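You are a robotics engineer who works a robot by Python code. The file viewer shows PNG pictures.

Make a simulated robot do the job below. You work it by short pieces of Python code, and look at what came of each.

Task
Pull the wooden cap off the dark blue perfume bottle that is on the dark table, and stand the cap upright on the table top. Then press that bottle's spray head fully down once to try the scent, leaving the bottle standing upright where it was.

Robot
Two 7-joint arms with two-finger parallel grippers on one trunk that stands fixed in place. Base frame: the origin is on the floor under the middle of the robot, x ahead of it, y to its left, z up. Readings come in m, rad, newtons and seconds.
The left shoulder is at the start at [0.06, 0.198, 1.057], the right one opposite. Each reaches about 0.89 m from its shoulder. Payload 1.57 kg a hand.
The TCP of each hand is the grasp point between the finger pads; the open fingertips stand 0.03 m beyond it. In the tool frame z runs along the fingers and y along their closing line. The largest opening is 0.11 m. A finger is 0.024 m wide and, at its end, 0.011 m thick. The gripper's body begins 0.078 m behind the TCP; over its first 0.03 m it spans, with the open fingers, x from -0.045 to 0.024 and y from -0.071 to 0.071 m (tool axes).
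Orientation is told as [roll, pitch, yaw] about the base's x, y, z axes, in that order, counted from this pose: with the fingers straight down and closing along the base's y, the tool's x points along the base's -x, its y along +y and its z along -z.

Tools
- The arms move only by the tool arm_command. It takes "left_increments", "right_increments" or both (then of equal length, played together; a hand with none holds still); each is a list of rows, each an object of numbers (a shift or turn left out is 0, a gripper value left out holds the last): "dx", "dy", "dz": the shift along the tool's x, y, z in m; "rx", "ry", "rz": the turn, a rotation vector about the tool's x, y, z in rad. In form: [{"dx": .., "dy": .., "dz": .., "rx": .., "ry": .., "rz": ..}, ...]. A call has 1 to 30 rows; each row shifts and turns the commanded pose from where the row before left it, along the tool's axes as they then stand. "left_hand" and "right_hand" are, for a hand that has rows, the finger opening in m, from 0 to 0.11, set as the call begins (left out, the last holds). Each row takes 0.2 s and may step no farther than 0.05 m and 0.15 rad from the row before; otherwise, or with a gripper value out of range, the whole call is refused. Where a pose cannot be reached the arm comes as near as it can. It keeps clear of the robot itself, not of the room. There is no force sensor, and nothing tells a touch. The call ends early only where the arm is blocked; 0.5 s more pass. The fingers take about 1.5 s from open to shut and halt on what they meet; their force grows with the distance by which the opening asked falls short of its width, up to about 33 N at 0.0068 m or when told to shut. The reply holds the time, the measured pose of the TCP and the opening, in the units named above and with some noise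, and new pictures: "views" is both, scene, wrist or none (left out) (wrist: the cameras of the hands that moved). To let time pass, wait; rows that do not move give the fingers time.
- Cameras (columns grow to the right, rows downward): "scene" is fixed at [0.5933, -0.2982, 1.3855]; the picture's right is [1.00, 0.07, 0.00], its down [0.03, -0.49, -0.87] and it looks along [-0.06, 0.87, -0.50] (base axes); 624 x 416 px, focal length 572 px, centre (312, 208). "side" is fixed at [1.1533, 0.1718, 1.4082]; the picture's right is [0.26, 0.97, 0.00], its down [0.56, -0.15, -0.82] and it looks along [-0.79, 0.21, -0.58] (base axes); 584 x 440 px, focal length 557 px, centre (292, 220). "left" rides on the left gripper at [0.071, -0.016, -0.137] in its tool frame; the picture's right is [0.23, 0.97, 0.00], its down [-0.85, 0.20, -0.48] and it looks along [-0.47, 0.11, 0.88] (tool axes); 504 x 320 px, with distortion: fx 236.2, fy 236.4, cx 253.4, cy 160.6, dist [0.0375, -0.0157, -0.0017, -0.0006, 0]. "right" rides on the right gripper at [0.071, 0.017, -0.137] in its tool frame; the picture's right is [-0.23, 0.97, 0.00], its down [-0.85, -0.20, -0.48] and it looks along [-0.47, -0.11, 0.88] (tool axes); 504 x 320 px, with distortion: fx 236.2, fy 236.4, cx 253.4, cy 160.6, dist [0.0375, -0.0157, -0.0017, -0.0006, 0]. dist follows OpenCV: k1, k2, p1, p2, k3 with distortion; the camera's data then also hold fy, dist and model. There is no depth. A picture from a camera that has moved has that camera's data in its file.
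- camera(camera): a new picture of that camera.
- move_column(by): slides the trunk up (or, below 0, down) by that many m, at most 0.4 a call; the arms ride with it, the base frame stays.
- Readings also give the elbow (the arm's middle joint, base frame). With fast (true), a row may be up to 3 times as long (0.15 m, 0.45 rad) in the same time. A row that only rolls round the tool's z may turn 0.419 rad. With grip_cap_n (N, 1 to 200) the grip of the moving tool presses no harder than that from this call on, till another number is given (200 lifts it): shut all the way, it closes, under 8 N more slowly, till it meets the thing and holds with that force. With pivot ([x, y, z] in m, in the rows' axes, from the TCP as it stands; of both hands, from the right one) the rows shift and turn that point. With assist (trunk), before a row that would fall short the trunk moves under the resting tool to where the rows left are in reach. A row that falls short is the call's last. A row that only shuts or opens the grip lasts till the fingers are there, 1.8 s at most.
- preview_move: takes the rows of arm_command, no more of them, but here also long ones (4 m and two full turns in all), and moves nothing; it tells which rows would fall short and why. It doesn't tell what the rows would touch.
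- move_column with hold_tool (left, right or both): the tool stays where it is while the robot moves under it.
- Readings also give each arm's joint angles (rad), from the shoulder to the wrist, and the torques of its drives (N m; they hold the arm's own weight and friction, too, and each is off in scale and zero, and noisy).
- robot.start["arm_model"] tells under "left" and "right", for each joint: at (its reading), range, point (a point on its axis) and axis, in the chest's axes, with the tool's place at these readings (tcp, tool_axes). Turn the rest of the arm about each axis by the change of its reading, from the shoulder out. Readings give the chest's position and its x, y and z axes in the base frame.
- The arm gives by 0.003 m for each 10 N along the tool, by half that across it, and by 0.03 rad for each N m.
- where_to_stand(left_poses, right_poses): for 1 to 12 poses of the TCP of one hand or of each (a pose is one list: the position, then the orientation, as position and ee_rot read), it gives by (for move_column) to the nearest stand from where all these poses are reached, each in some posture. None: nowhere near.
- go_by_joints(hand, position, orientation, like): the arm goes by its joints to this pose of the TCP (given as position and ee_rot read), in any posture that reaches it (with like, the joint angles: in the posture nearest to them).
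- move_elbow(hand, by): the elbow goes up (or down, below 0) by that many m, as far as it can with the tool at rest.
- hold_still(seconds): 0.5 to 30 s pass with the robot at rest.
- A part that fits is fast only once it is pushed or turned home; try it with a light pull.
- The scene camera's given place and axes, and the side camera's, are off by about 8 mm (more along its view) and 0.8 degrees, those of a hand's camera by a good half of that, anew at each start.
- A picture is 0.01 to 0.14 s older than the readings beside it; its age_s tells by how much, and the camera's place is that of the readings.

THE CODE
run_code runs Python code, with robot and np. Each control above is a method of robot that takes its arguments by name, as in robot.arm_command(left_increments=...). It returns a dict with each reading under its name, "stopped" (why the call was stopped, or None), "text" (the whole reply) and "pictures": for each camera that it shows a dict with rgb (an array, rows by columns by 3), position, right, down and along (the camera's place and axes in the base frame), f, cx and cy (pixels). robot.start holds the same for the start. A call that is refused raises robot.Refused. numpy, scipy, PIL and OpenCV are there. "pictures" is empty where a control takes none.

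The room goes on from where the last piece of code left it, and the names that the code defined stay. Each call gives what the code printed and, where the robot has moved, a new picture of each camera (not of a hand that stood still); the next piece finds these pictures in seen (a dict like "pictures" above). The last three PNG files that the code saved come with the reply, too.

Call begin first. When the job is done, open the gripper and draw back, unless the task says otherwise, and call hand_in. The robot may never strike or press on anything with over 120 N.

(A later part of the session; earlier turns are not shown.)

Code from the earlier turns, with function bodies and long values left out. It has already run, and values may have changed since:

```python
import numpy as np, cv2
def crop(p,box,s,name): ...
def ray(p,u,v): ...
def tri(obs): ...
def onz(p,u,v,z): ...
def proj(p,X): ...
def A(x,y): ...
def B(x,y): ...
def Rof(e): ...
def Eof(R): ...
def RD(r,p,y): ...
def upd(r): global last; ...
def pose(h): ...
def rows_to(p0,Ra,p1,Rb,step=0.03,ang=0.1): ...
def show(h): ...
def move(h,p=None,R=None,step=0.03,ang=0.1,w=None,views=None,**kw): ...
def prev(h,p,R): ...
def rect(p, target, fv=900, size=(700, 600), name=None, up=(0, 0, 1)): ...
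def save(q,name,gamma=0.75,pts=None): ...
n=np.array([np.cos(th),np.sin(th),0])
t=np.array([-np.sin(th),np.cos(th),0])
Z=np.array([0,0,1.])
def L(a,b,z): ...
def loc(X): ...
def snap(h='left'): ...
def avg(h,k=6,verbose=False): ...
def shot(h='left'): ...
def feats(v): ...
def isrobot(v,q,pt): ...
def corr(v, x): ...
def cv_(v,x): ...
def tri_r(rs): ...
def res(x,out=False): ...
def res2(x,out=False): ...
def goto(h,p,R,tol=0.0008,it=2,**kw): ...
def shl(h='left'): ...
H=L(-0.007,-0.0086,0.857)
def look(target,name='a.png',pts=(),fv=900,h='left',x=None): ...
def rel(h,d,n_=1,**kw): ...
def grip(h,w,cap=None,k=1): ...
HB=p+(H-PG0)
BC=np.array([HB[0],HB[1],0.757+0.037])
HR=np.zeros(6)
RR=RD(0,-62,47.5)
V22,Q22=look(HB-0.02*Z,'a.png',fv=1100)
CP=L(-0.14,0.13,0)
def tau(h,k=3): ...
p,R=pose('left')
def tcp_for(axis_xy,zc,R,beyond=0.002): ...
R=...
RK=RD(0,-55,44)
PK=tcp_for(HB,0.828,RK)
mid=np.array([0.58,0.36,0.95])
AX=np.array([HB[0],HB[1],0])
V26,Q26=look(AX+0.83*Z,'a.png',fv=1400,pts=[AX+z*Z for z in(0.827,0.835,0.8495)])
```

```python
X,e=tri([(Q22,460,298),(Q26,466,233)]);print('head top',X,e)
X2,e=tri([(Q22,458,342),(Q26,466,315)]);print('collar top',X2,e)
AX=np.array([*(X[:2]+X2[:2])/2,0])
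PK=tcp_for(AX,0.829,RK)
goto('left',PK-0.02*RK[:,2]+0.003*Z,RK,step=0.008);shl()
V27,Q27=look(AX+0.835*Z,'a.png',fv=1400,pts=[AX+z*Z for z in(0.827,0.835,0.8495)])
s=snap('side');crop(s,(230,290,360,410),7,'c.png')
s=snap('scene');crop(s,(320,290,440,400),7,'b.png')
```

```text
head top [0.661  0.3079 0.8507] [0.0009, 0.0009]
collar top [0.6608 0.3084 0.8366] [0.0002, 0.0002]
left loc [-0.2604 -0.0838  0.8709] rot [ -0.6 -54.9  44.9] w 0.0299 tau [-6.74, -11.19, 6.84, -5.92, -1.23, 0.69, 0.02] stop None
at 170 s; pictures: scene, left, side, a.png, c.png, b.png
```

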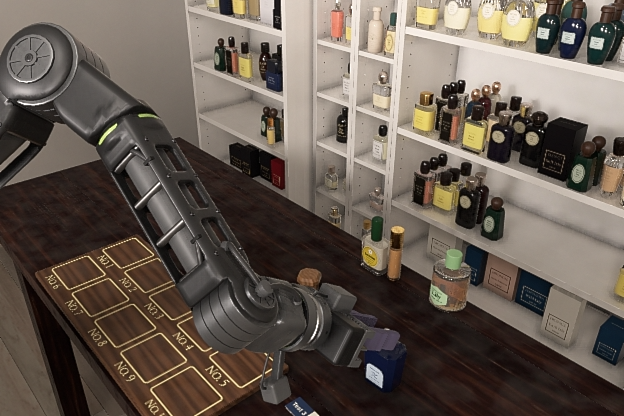

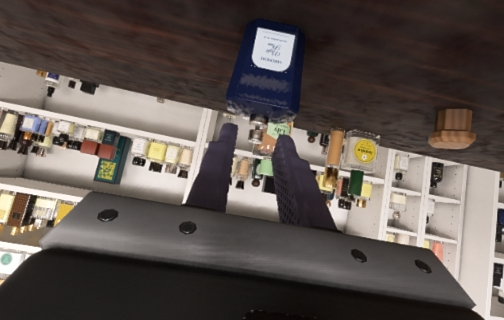

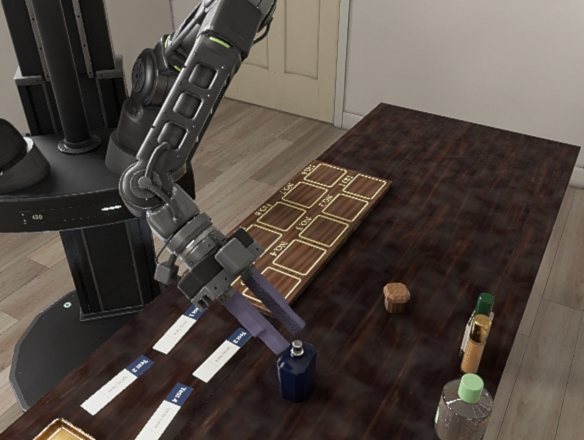

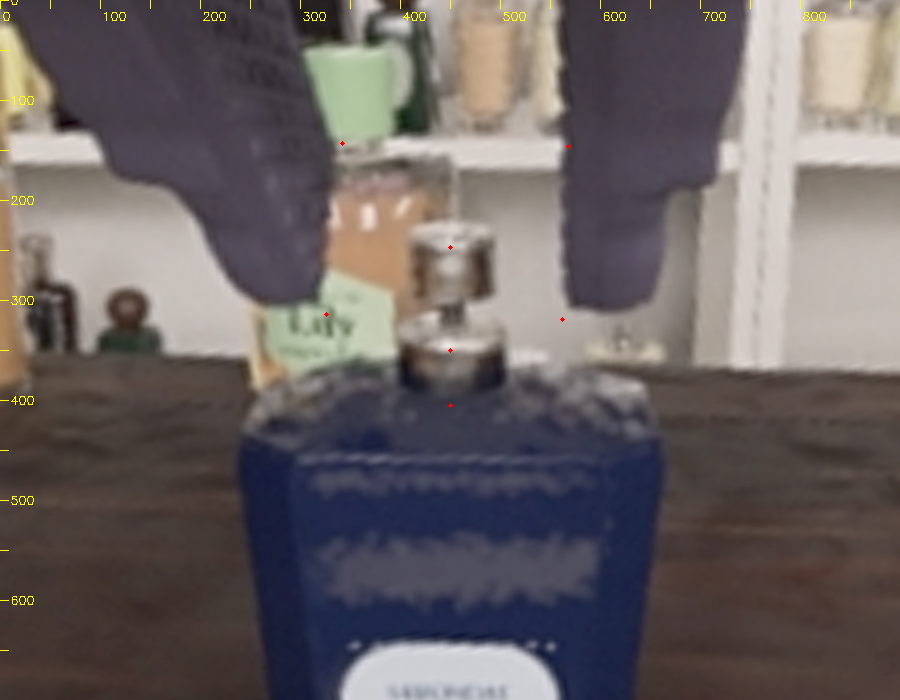

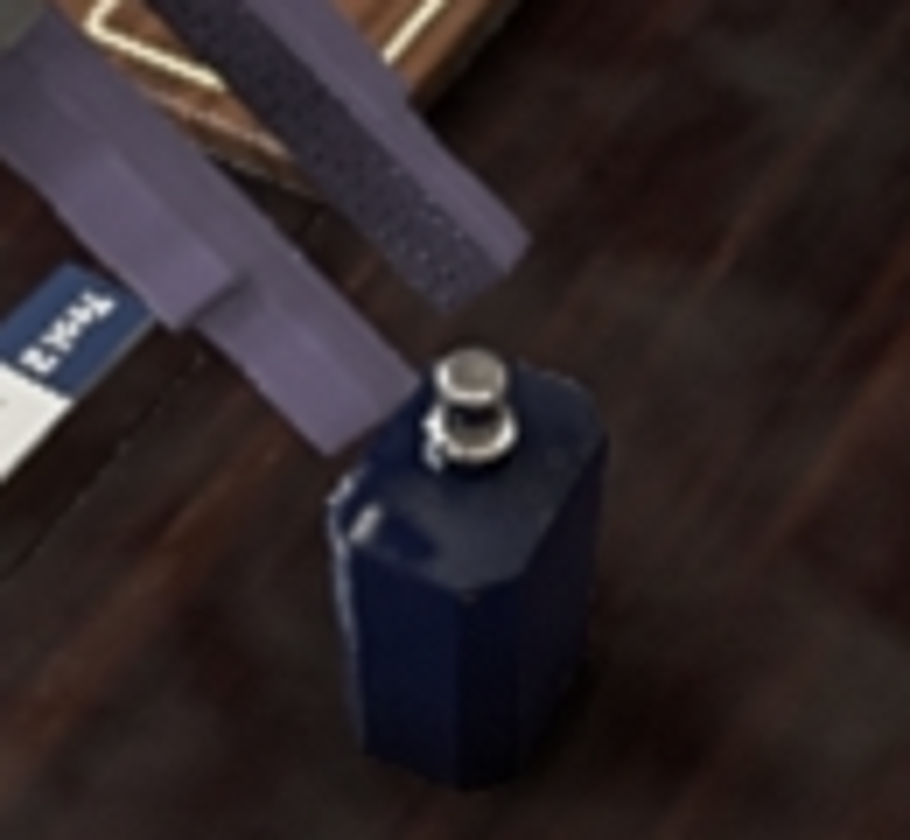

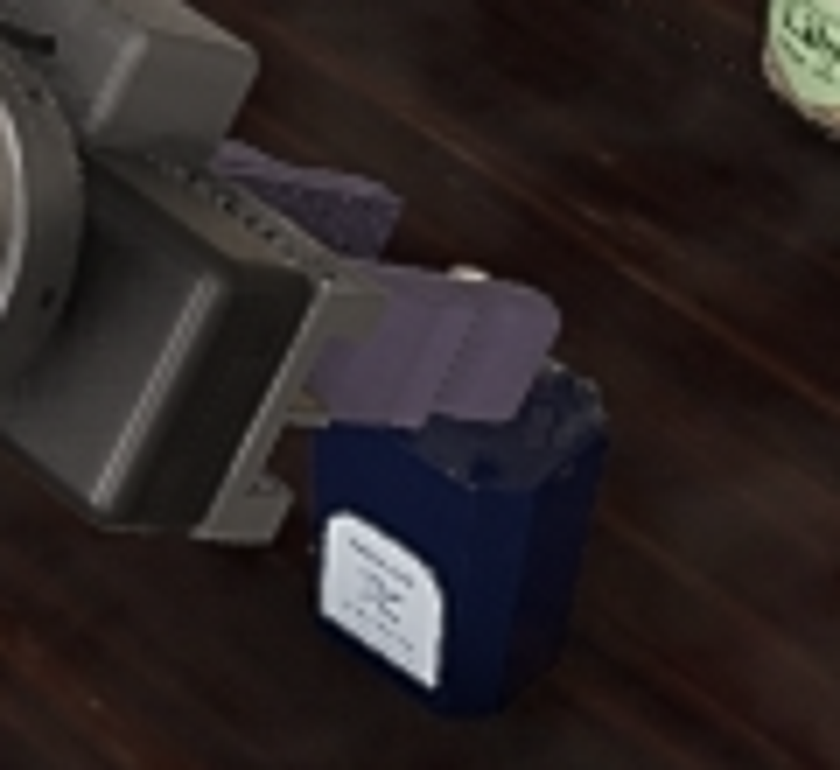

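```python
PK=tcp_for(AX,0.830,RK,0.002)
goto('left',PK+0.002*Z,RK,step=0.005,it=1);shl()
goto('left',PK,RK,step=0.005,it=1);shl()
V28,Q28=look(AX+0.835*Z,'a.png',fv=1400,pts=[AX+z*Z for z in(0.8295,0.836,0.850)]);shl()
s=snap('side');crop(s,(230,290,360,410),7,'c.png')
s=snap('scene');crop(s,(320,290,440,400),7,'b.png')
```

```text
left loc [-0.2438 -0.0862  0.8599] rot [ -0.6 -55.   44.2] w 0.0299 tau [-6.74, -11.48, 7.13, -5.98, -1.13, 0.62, 0.01] stop None
left loc [-0.2446 -0.0855  0.8569] rot [ -0.3 -54.8  44.3] w 0.0299 tau [-7.43, -10.99, 7.07, -6.32, -1.11, 0.83, 0.04] stop None
left loc [-0.2447 -0.0857  0.8569] rot [ -0.3 -54.8  44.3] w 0.0299 tau [-7.0, -11.38, 7.02, -6.01, -1.19, 0.7, 0.05] stop None
at 175 s; pictures: scene, left, side, a.png, c.png, b.png
```

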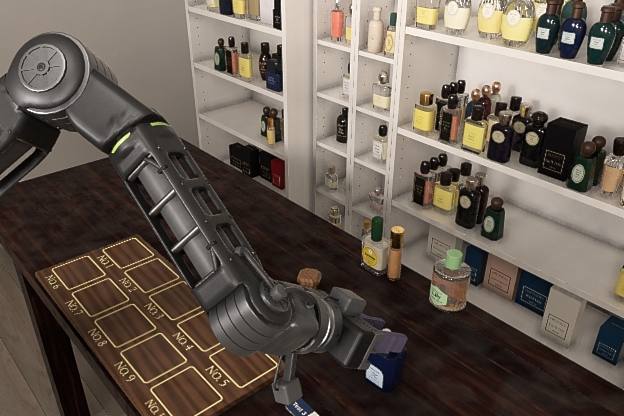

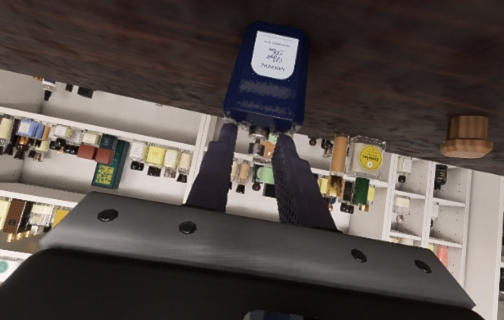

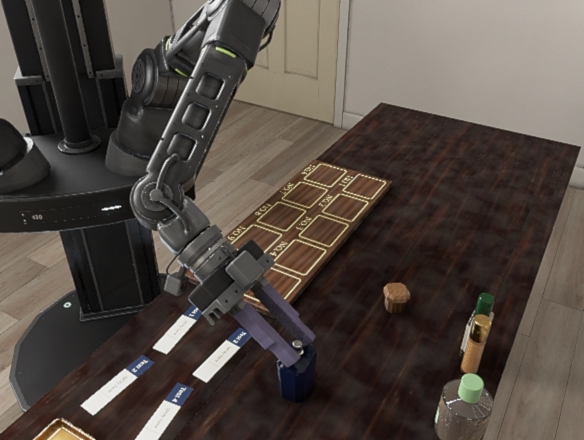

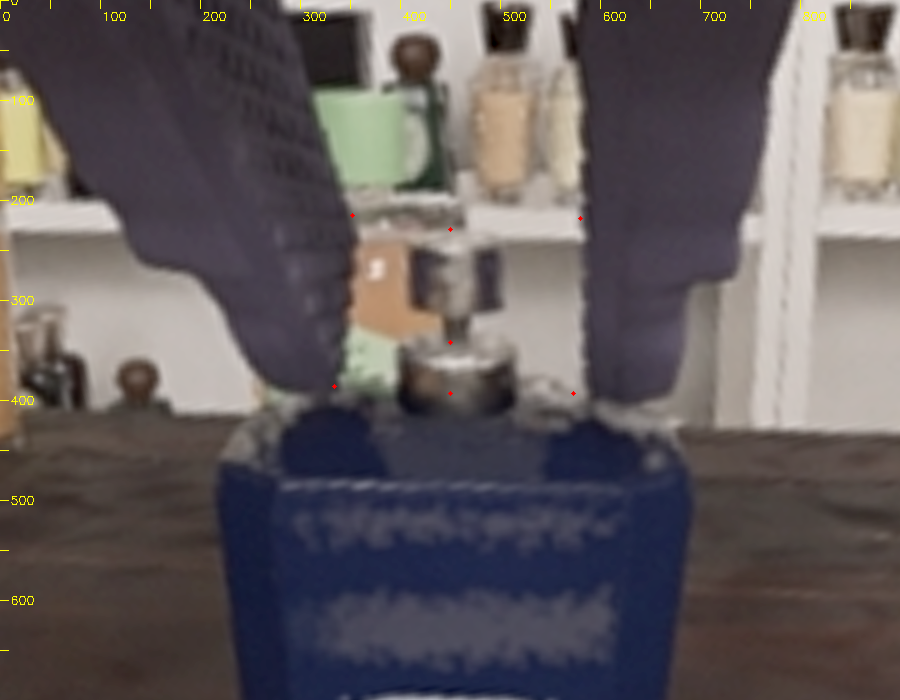

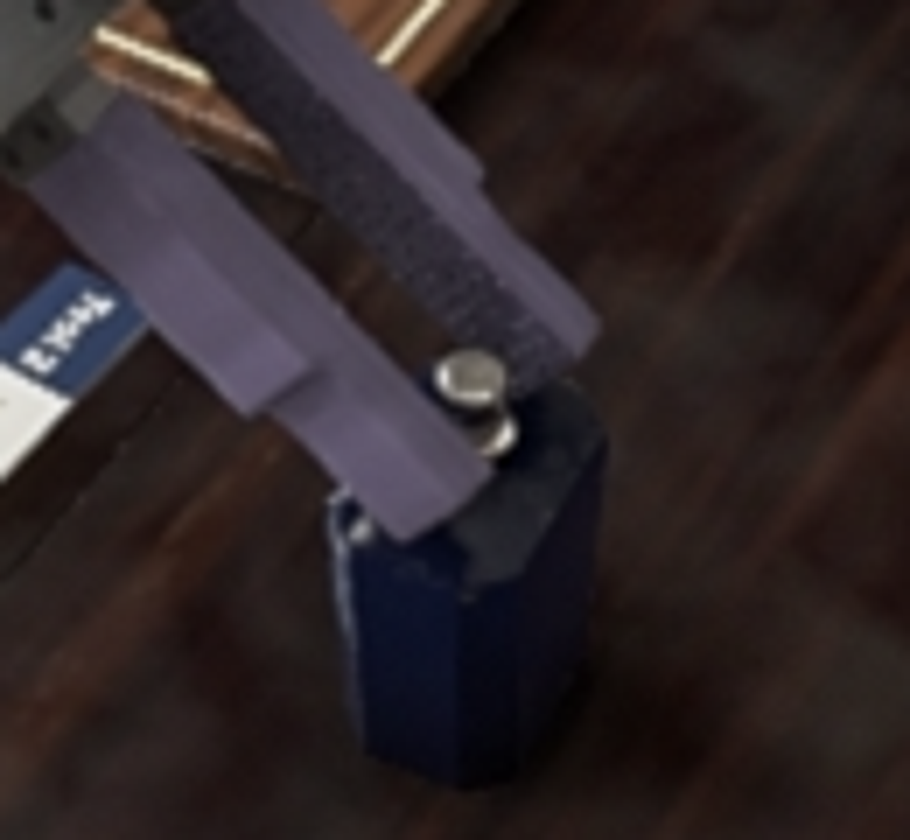

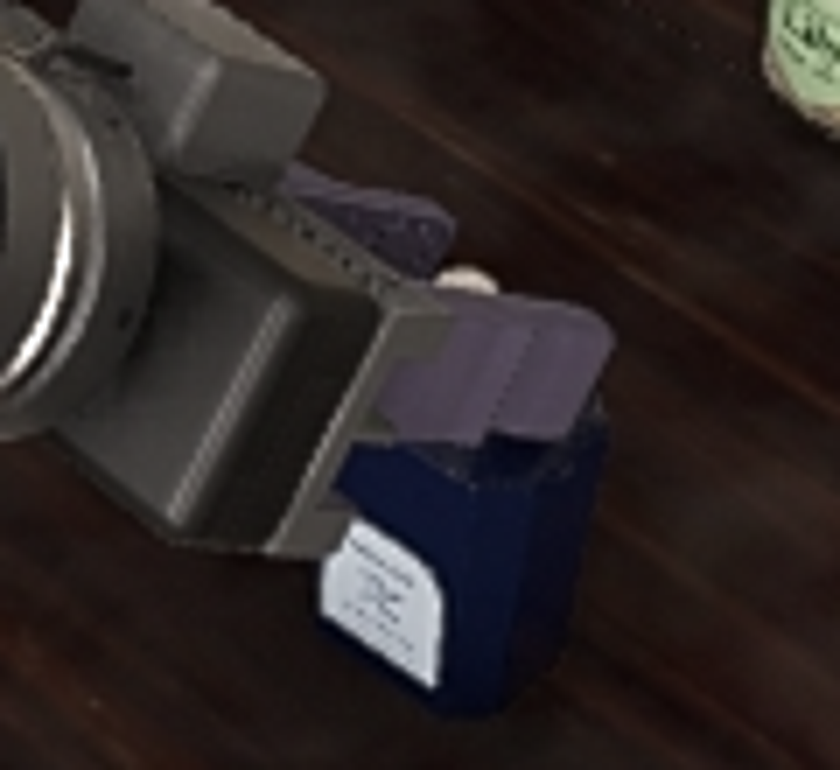

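```python
rel('left',0.0007*RK[:,1])
grip('left',0.0,5,k=8);shl()
grip('left',0.0,14,k=4);shl()
V29,Q29=look(AX+0.815*Z,'a.png',fv=1100);PK0,RK0=pose('left')
rel('left',[0,0,0.005],4);shl()
V30,Q30=look(AX+0.82*Z,'b.png',fv=1100);shl()
s=snap('side');crop(s,(230,290,360,410),7,'c.png')
```

```text
left loc [-0.2439 -0.0847  0.857 ] rot [ -0.2 -54.9  44.3] w 0.0153 tau [-5.77, -10.14, 5.95, -4.78, -0.32, 0.3, 0.09] stop None
left loc [-0.2439 -0.0847  0.857 ] rot [ -0.3 -55.1  44.3] w 0.0153 tau [-6.1, -9.91, 5.98, -4.85, -0.42, 0.35, 0.07] stop None
left loc [-0.244  -0.0847  0.8593] rot [ -0.2 -54.9  44.2] w 0.0153 tau [-7.94, -12.12, 7.72, -6.99, -1.52, 1.08, 0.02] stop None
left loc [-0.244  -0.0848  0.8595] rot [ -0.3 -54.9  44.2] w 0.0153 tau [-7.45, -11.94, 7.54, -6.74, -1.66, 0.99, 0.05] stop None
at 183 s; pictures: scene, left, side, a.png, b.png, c.png
```

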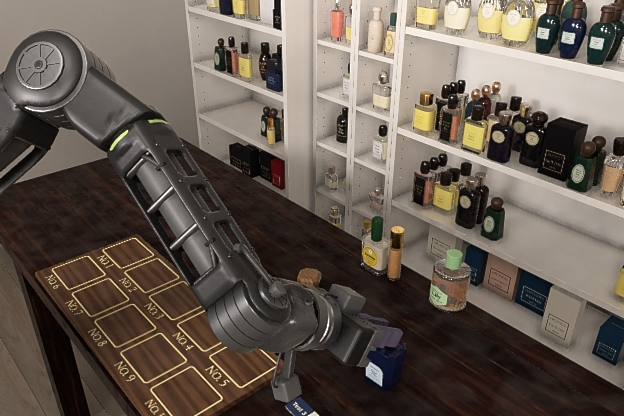

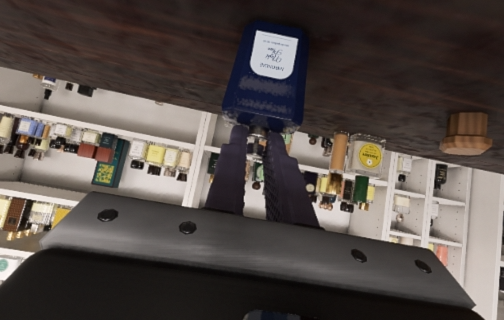

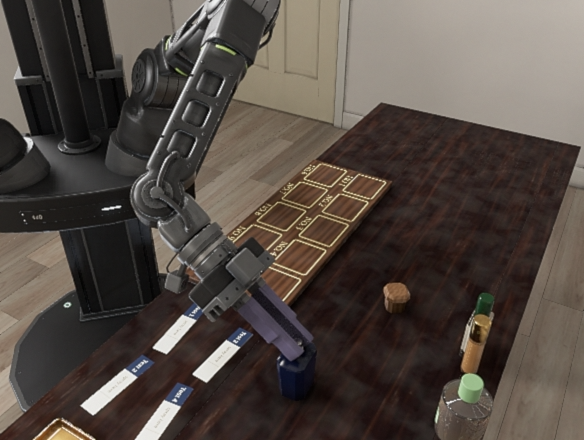

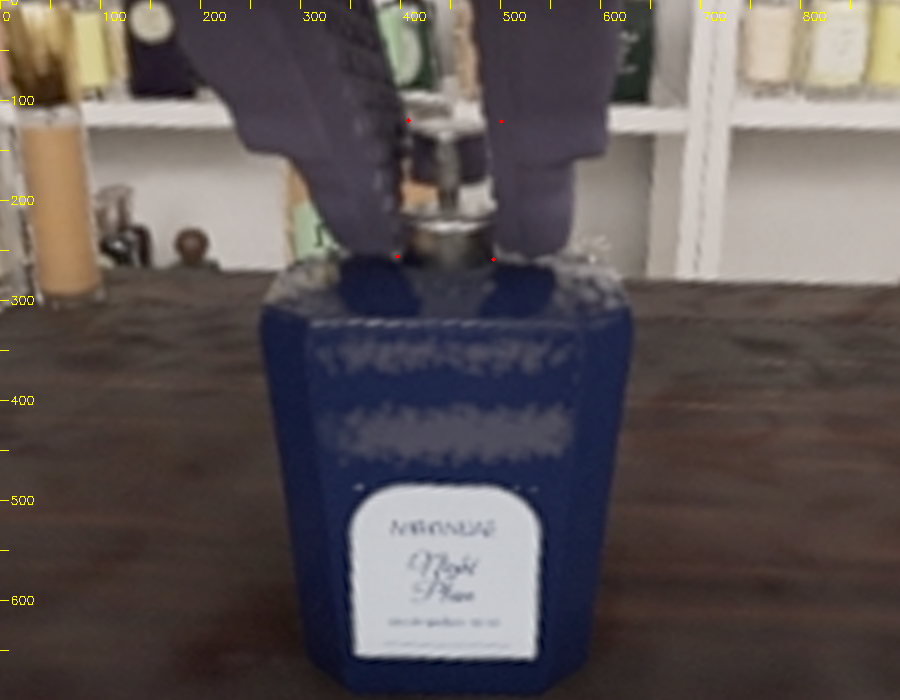

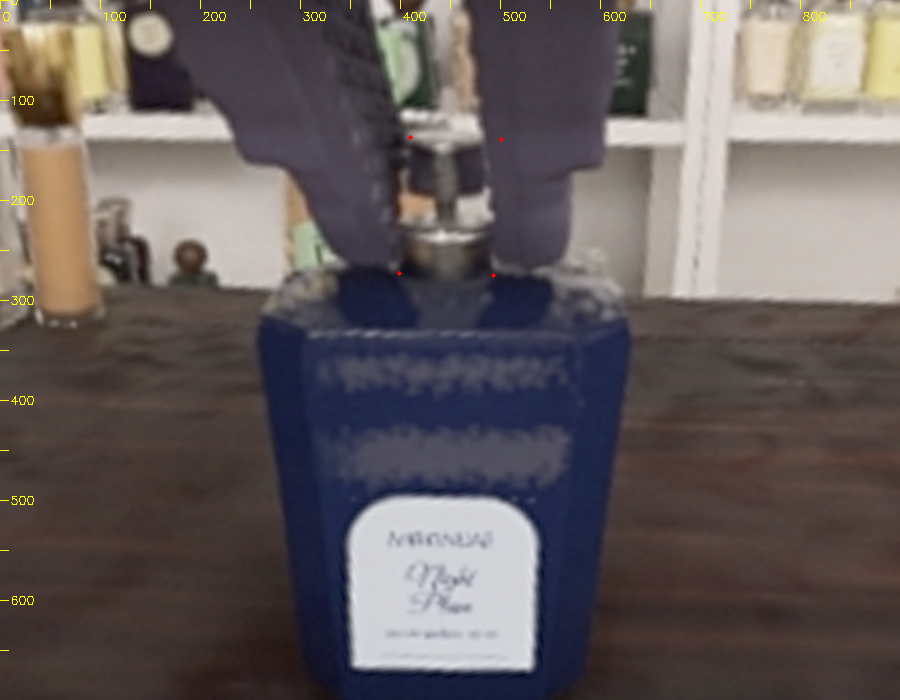

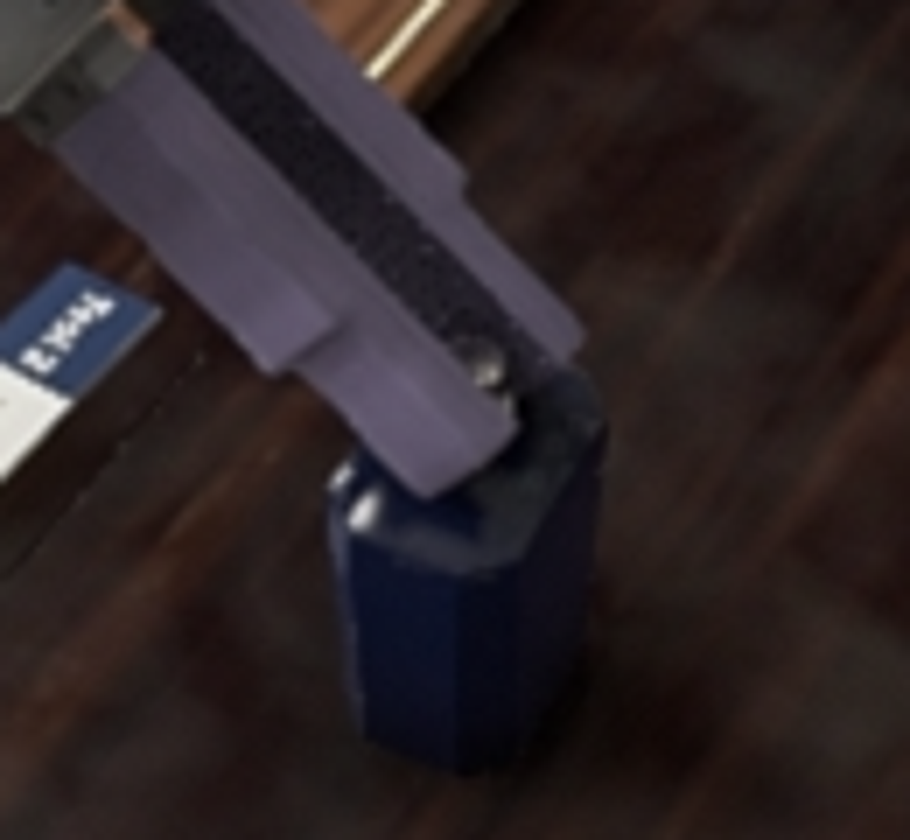

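```python
rel('left',[0,0,0.003],2);shl()
offK=np.array([*(AX-PK0)[:2],0]);print(offK)
HOME=L(-0.008,-0.0095,0)
zc=PK0[2]+0.0055
tg=HOME-offK-0.065*n+zc*Z
move('left',tg,RK0,step=0.007);shl()
goto('left',tg,RK0);shl()
V31,Q31=look(HOME-0.03*n+0.81*Z,'a.png',fv=900,pts=[HOME+0.83*Z,L(-0.0083,0.037,0.8594),L(-0.0065,-0.0699,0.8576)])
s=snap('side');crop(s,(380,270,540,440),5,'c.png')
s=snap('scene');crop(s,(340,200,500,340),6,'b.png')
```

```text
left loc [-0.2453 -0.0844  0.8642] rot [ -0.3 -54.8  44.4] w 0.0153 tau [-7.67, -12.09, 7.65, -7.05, -1.61, 0.94, 0.01] stop None
[0.0123 0.0104 0.    ]
left loc [-0.0865 -0.0046  0.8637] rot [ -0.3 -54.9  44.3] w 0.0153 tau [-7.55, -13.77, 6.8, -7.67, -1.51, 0.7, 0.09] stop None
left loc [-0.0883 -0.0043  0.8624] rot [ -0.2 -55.3  44.3] w 0.0153 tau [-7.99, -13.11, 6.91, -8.11, -1.4, 0.77, 0.05] stop None
at 192 s; pictures: scene, left, side, a.png, c.png, b.png
```

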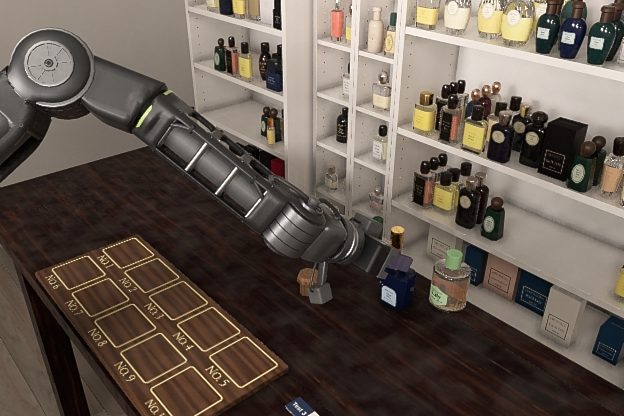

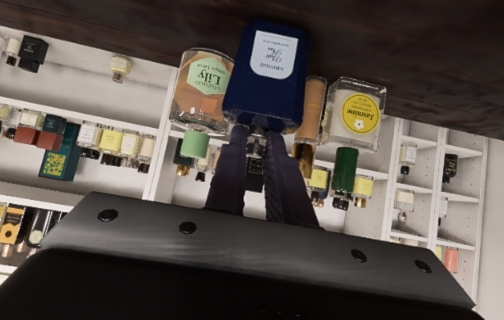

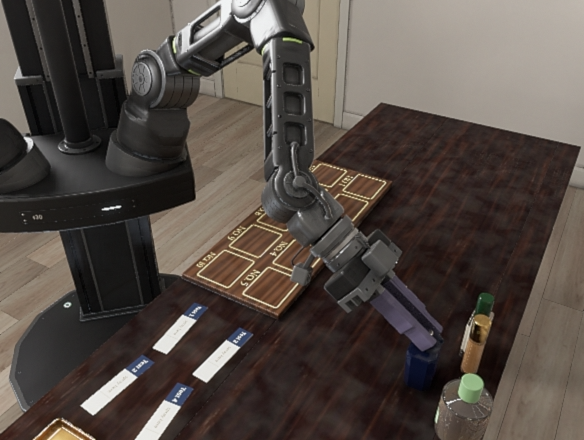

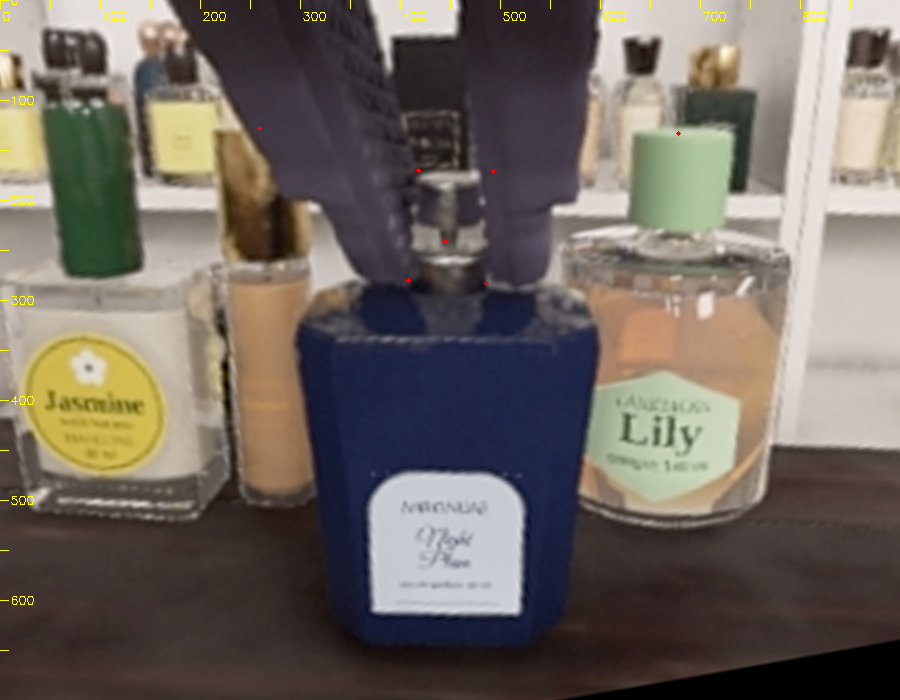

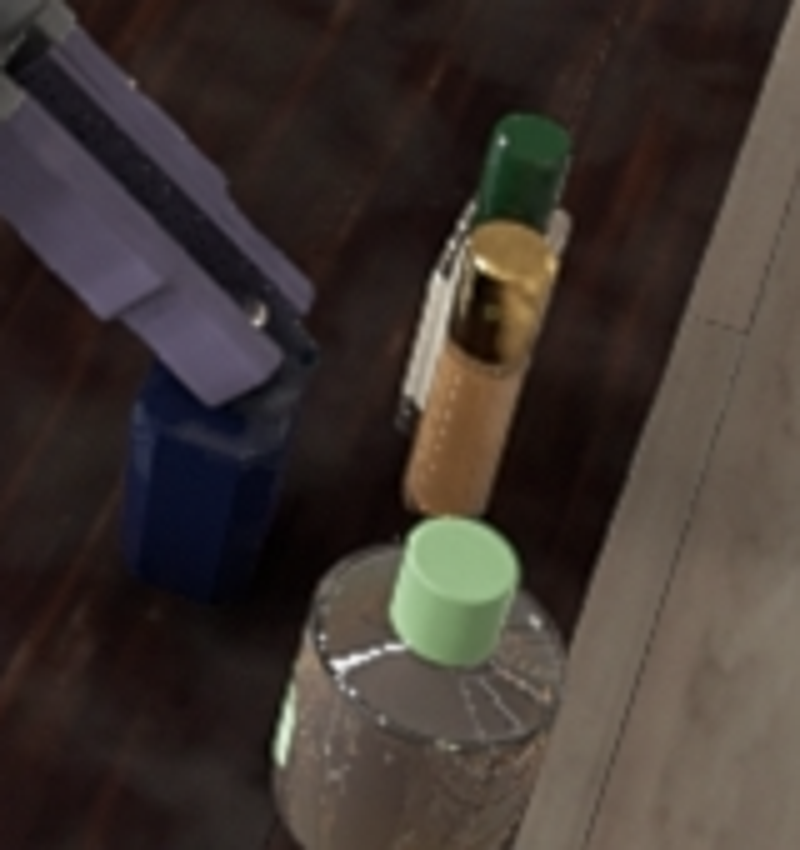

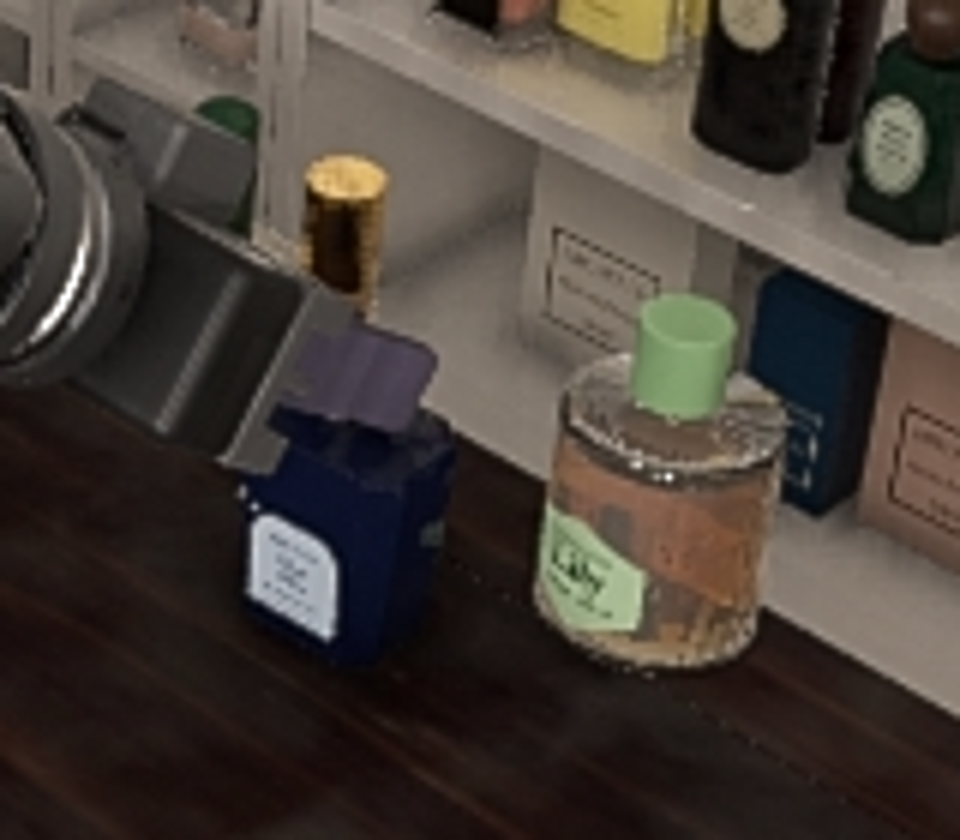

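```python
tg=HOME-offK+0.0005*t+zc*Z
goto('left',tg-0.03*n,RK0,step=0.004,it=1);shl()
V32,Q32=look(HOME+0.81*Z,'a.png',fv=900,pts=[HOME+0.83*Z])
goto('left',tg-0.015*n,RK0,step=0.003,it=1);shl()
V33,Q33=look(HOME+0.81*Z,'b.png',fv=900,pts=[HOME+0.83*Z])
s=snap('scene');crop(s,(340,200,500,340),6,'c.png')
```

```text
left loc [-0.0534 -0.0062  0.8634] rot [ -0.2 -55.1  44.2] w 0.0153 tau [-7.47, -14.39, 7.21, -7.85, -1.37, 0.31, 0.08] stop None
left loc [-0.0377 -0.0056  0.8614] rot [ -0.2 -55.1  44.3] w 0.0153 tau [-8.16, -14.39, 6.91, -8.18, -1.48, 0.32, 0.1] stop None
at 199 s; pictures: scene, left, side, a.png, b.png, c.png
```

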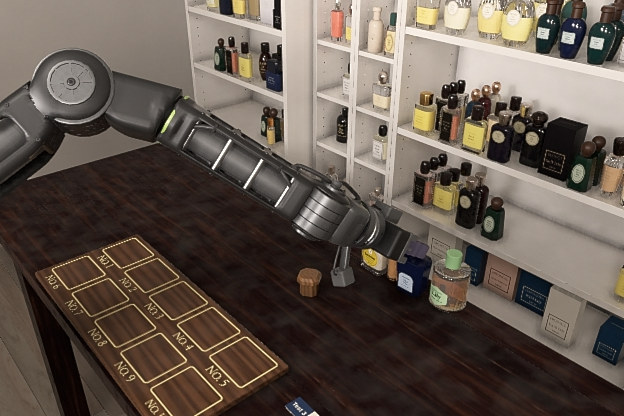

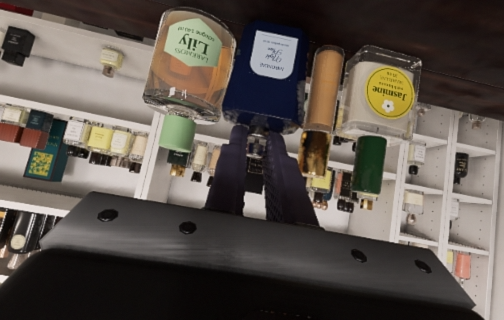

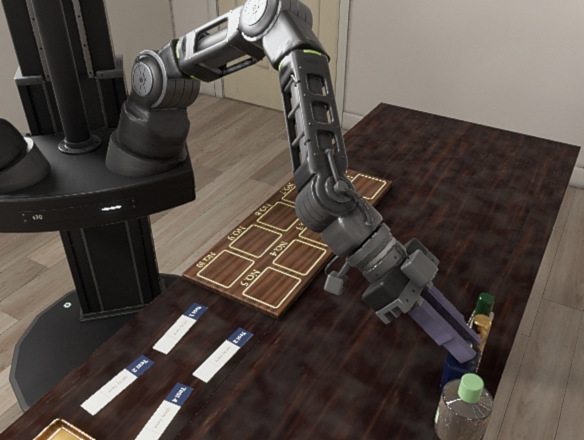

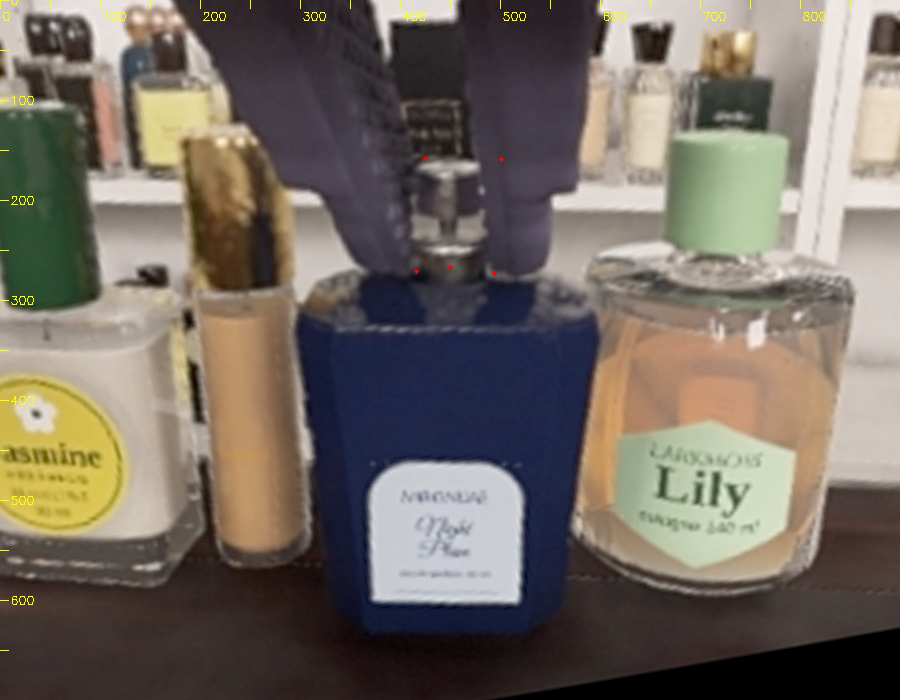

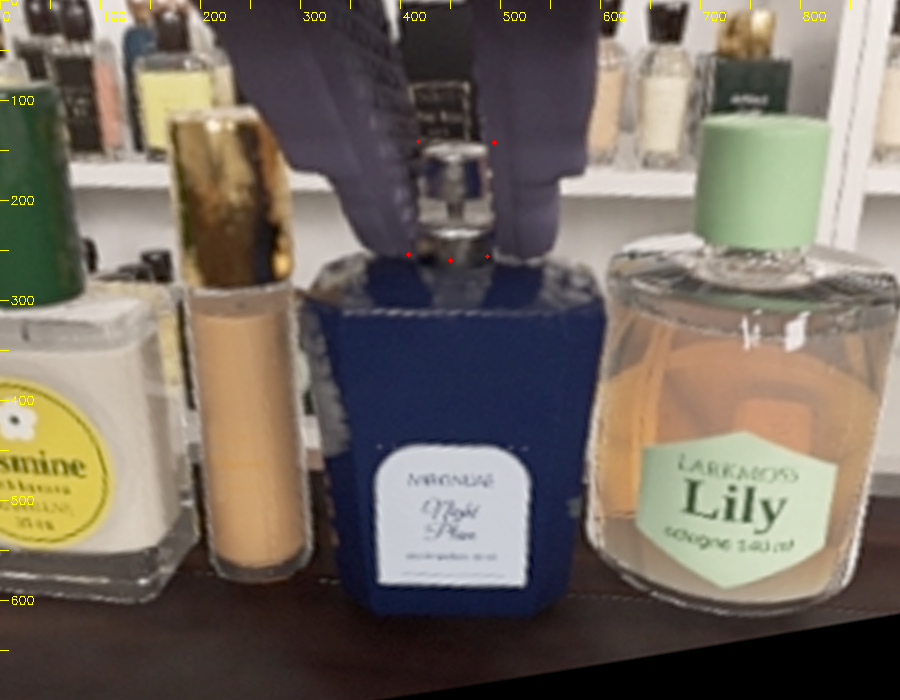

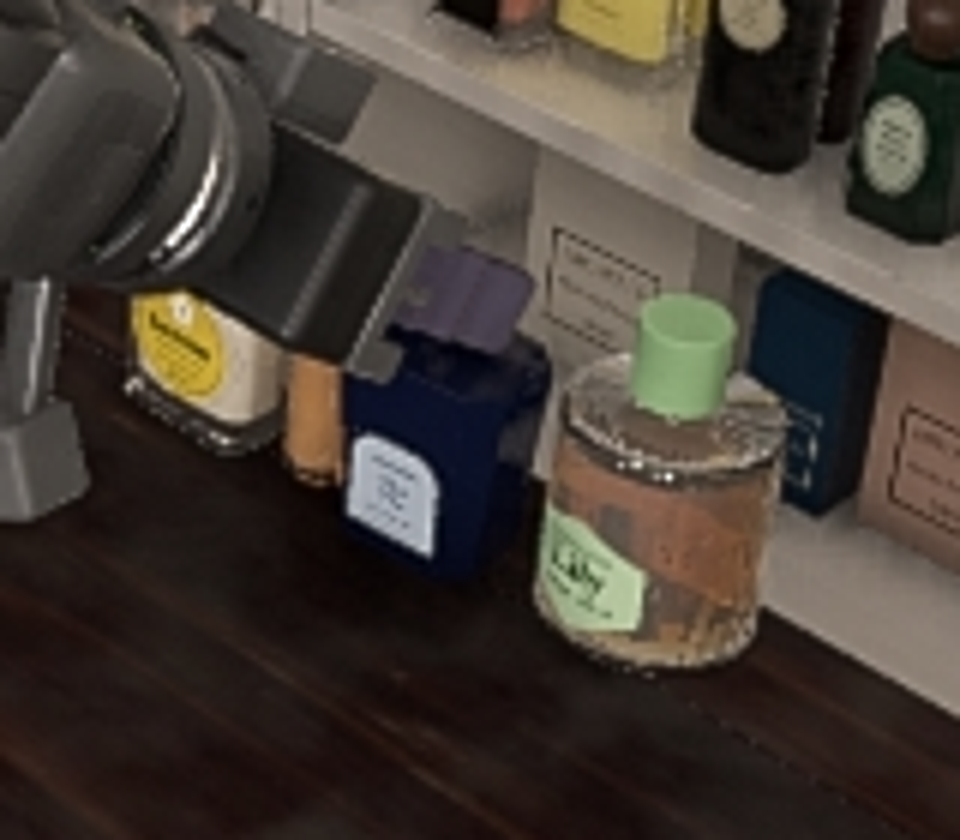

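```python
goto('left',tg,RK0,step=0.003,it=1);shl()
rel('left',[0,0,-0.002],1)
t0=tau('left');print(loc(pose('left')[0]),t0)
for i in range(8):
    rel('left',[0,0,-0.001],1);t1=tau('left',2);print(loc(pose('left')[0]),(t1-t0).round(2))
    if t1[4]-t0[4]>0.4 and t1[1]-t0[1]>1.0:break
V34,Q34=look(HOME+0.81*Z,'a.png',fv=900,pts=[HOME+0.83*Z])
s=snap('scene');crop(s,(340,200,500,330),6,'c.png')
```

```text
left loc [-0.0233 -0.0055  0.8625] rot [ -0.5 -54.9  44.7] w 0.0153 tau [-8.49, -14.44, 6.67, -8.64, -1.3, 0.29, 0.03] stop None
[-0.0241 -0.0057  0.8595] [ -8.09   -14.8433   6.9533  -8.3133  -1.3333   0.22     0.0467]
[-0.025  -0.0052  0.8591] [-0.02 -0.01 -0.01 -0.04  0.    0.   -0.  ]
[-0.023  -0.0053  0.8573] [-0.03 -0.06  0.01  0.04  0.03  0.01 -0.01]
[-0.0235 -0.004   0.8573] [ 0.32  0.63 -0.41  0.62  0.21 -0.01  0.04]
[-0.0237 -0.0041  0.8572] [ 0.76  1.67 -0.82  1.52  0.68 -0.14  0.07]
at 210 s; pictures: scene, left, side, a.png, c.png
```

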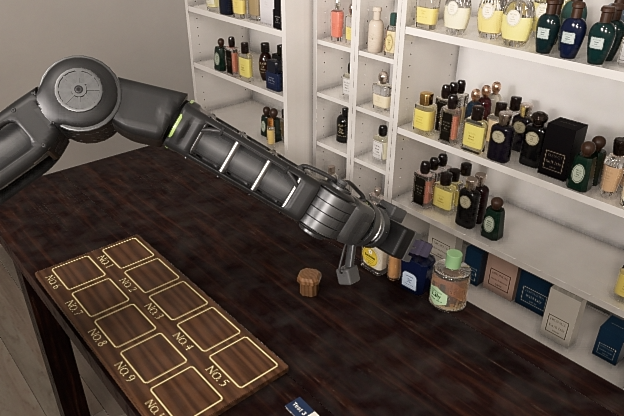

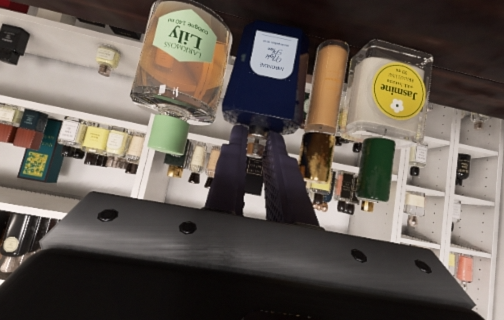

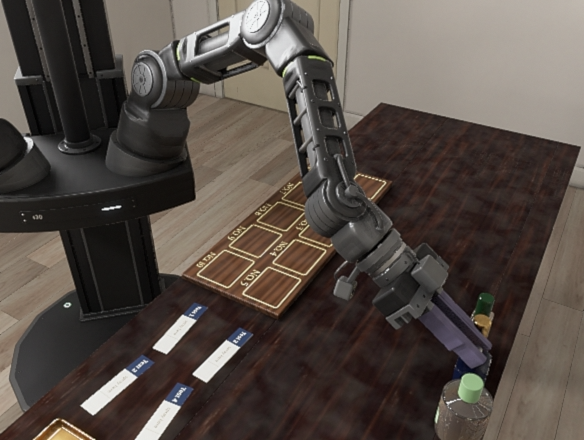

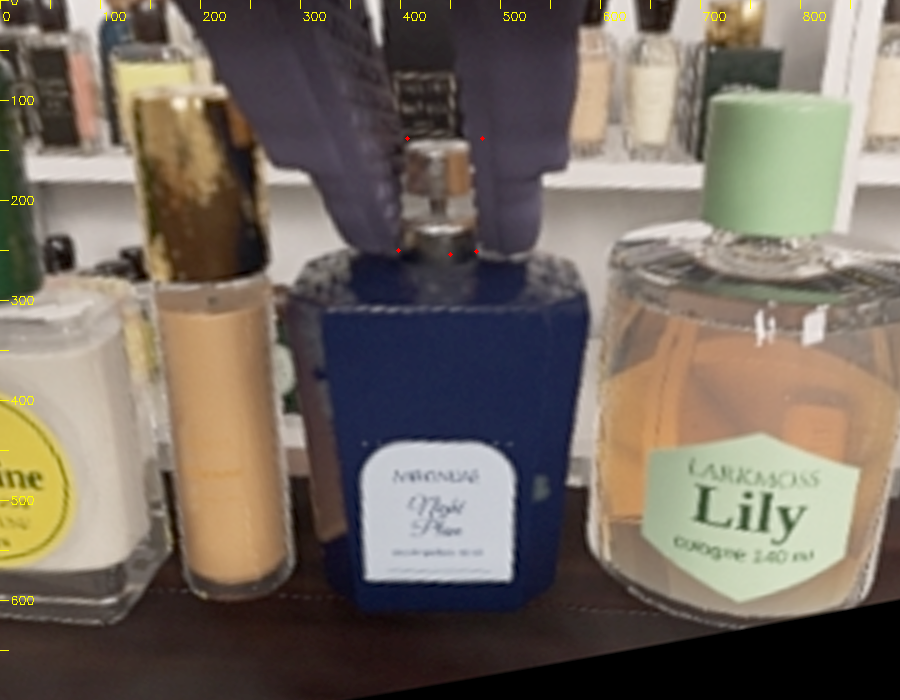

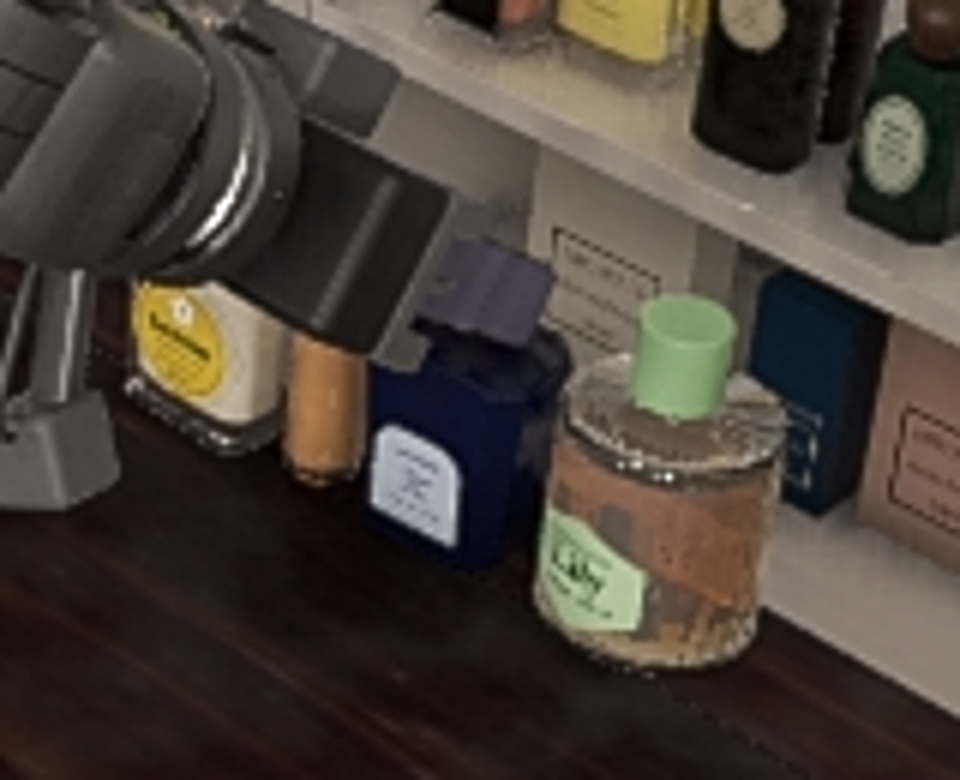

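```python
p,R=pose('left');AX2=np.array([*(p+offK)[:2],0]);print(loc(AX2))
grip('left',0.022,k=4);shl()
rel('left',-0.015*R[:,2],5);rel('left',-0.03*R[:,2],5);shl()
V35,Q35=look(AX2+0.83*Z,'a.png',fv=1400,pts=[AX2+z*Z for z in(0.8295,0.836,0.850)])
s=snap('side');crop(s,(410,270,540,440),6,'b.png')
s=snap('scene');crop(s,(340,200,500,330),6,'c.png')
```

```text
[-0.008  -0.0078  0.    ]
left loc [-0.0239 -0.004   0.8572] rot [ -0.3 -55.   44.5] w 0.0221 tau [-7.11, -12.99, 5.92, -6.77, -0.66, 0.08, 0.06] stop None
left loc [-0.0621  0.0014  0.8817] rot [ -0.4 -55.1  44.5] w 0.0221 tau [-6.64, -13.05, 6.22, -7.29, -1.12, 0.21, 0.08] stop None
at 215 s; pictures: scene, left, side, a.png, b.png, c.png
```

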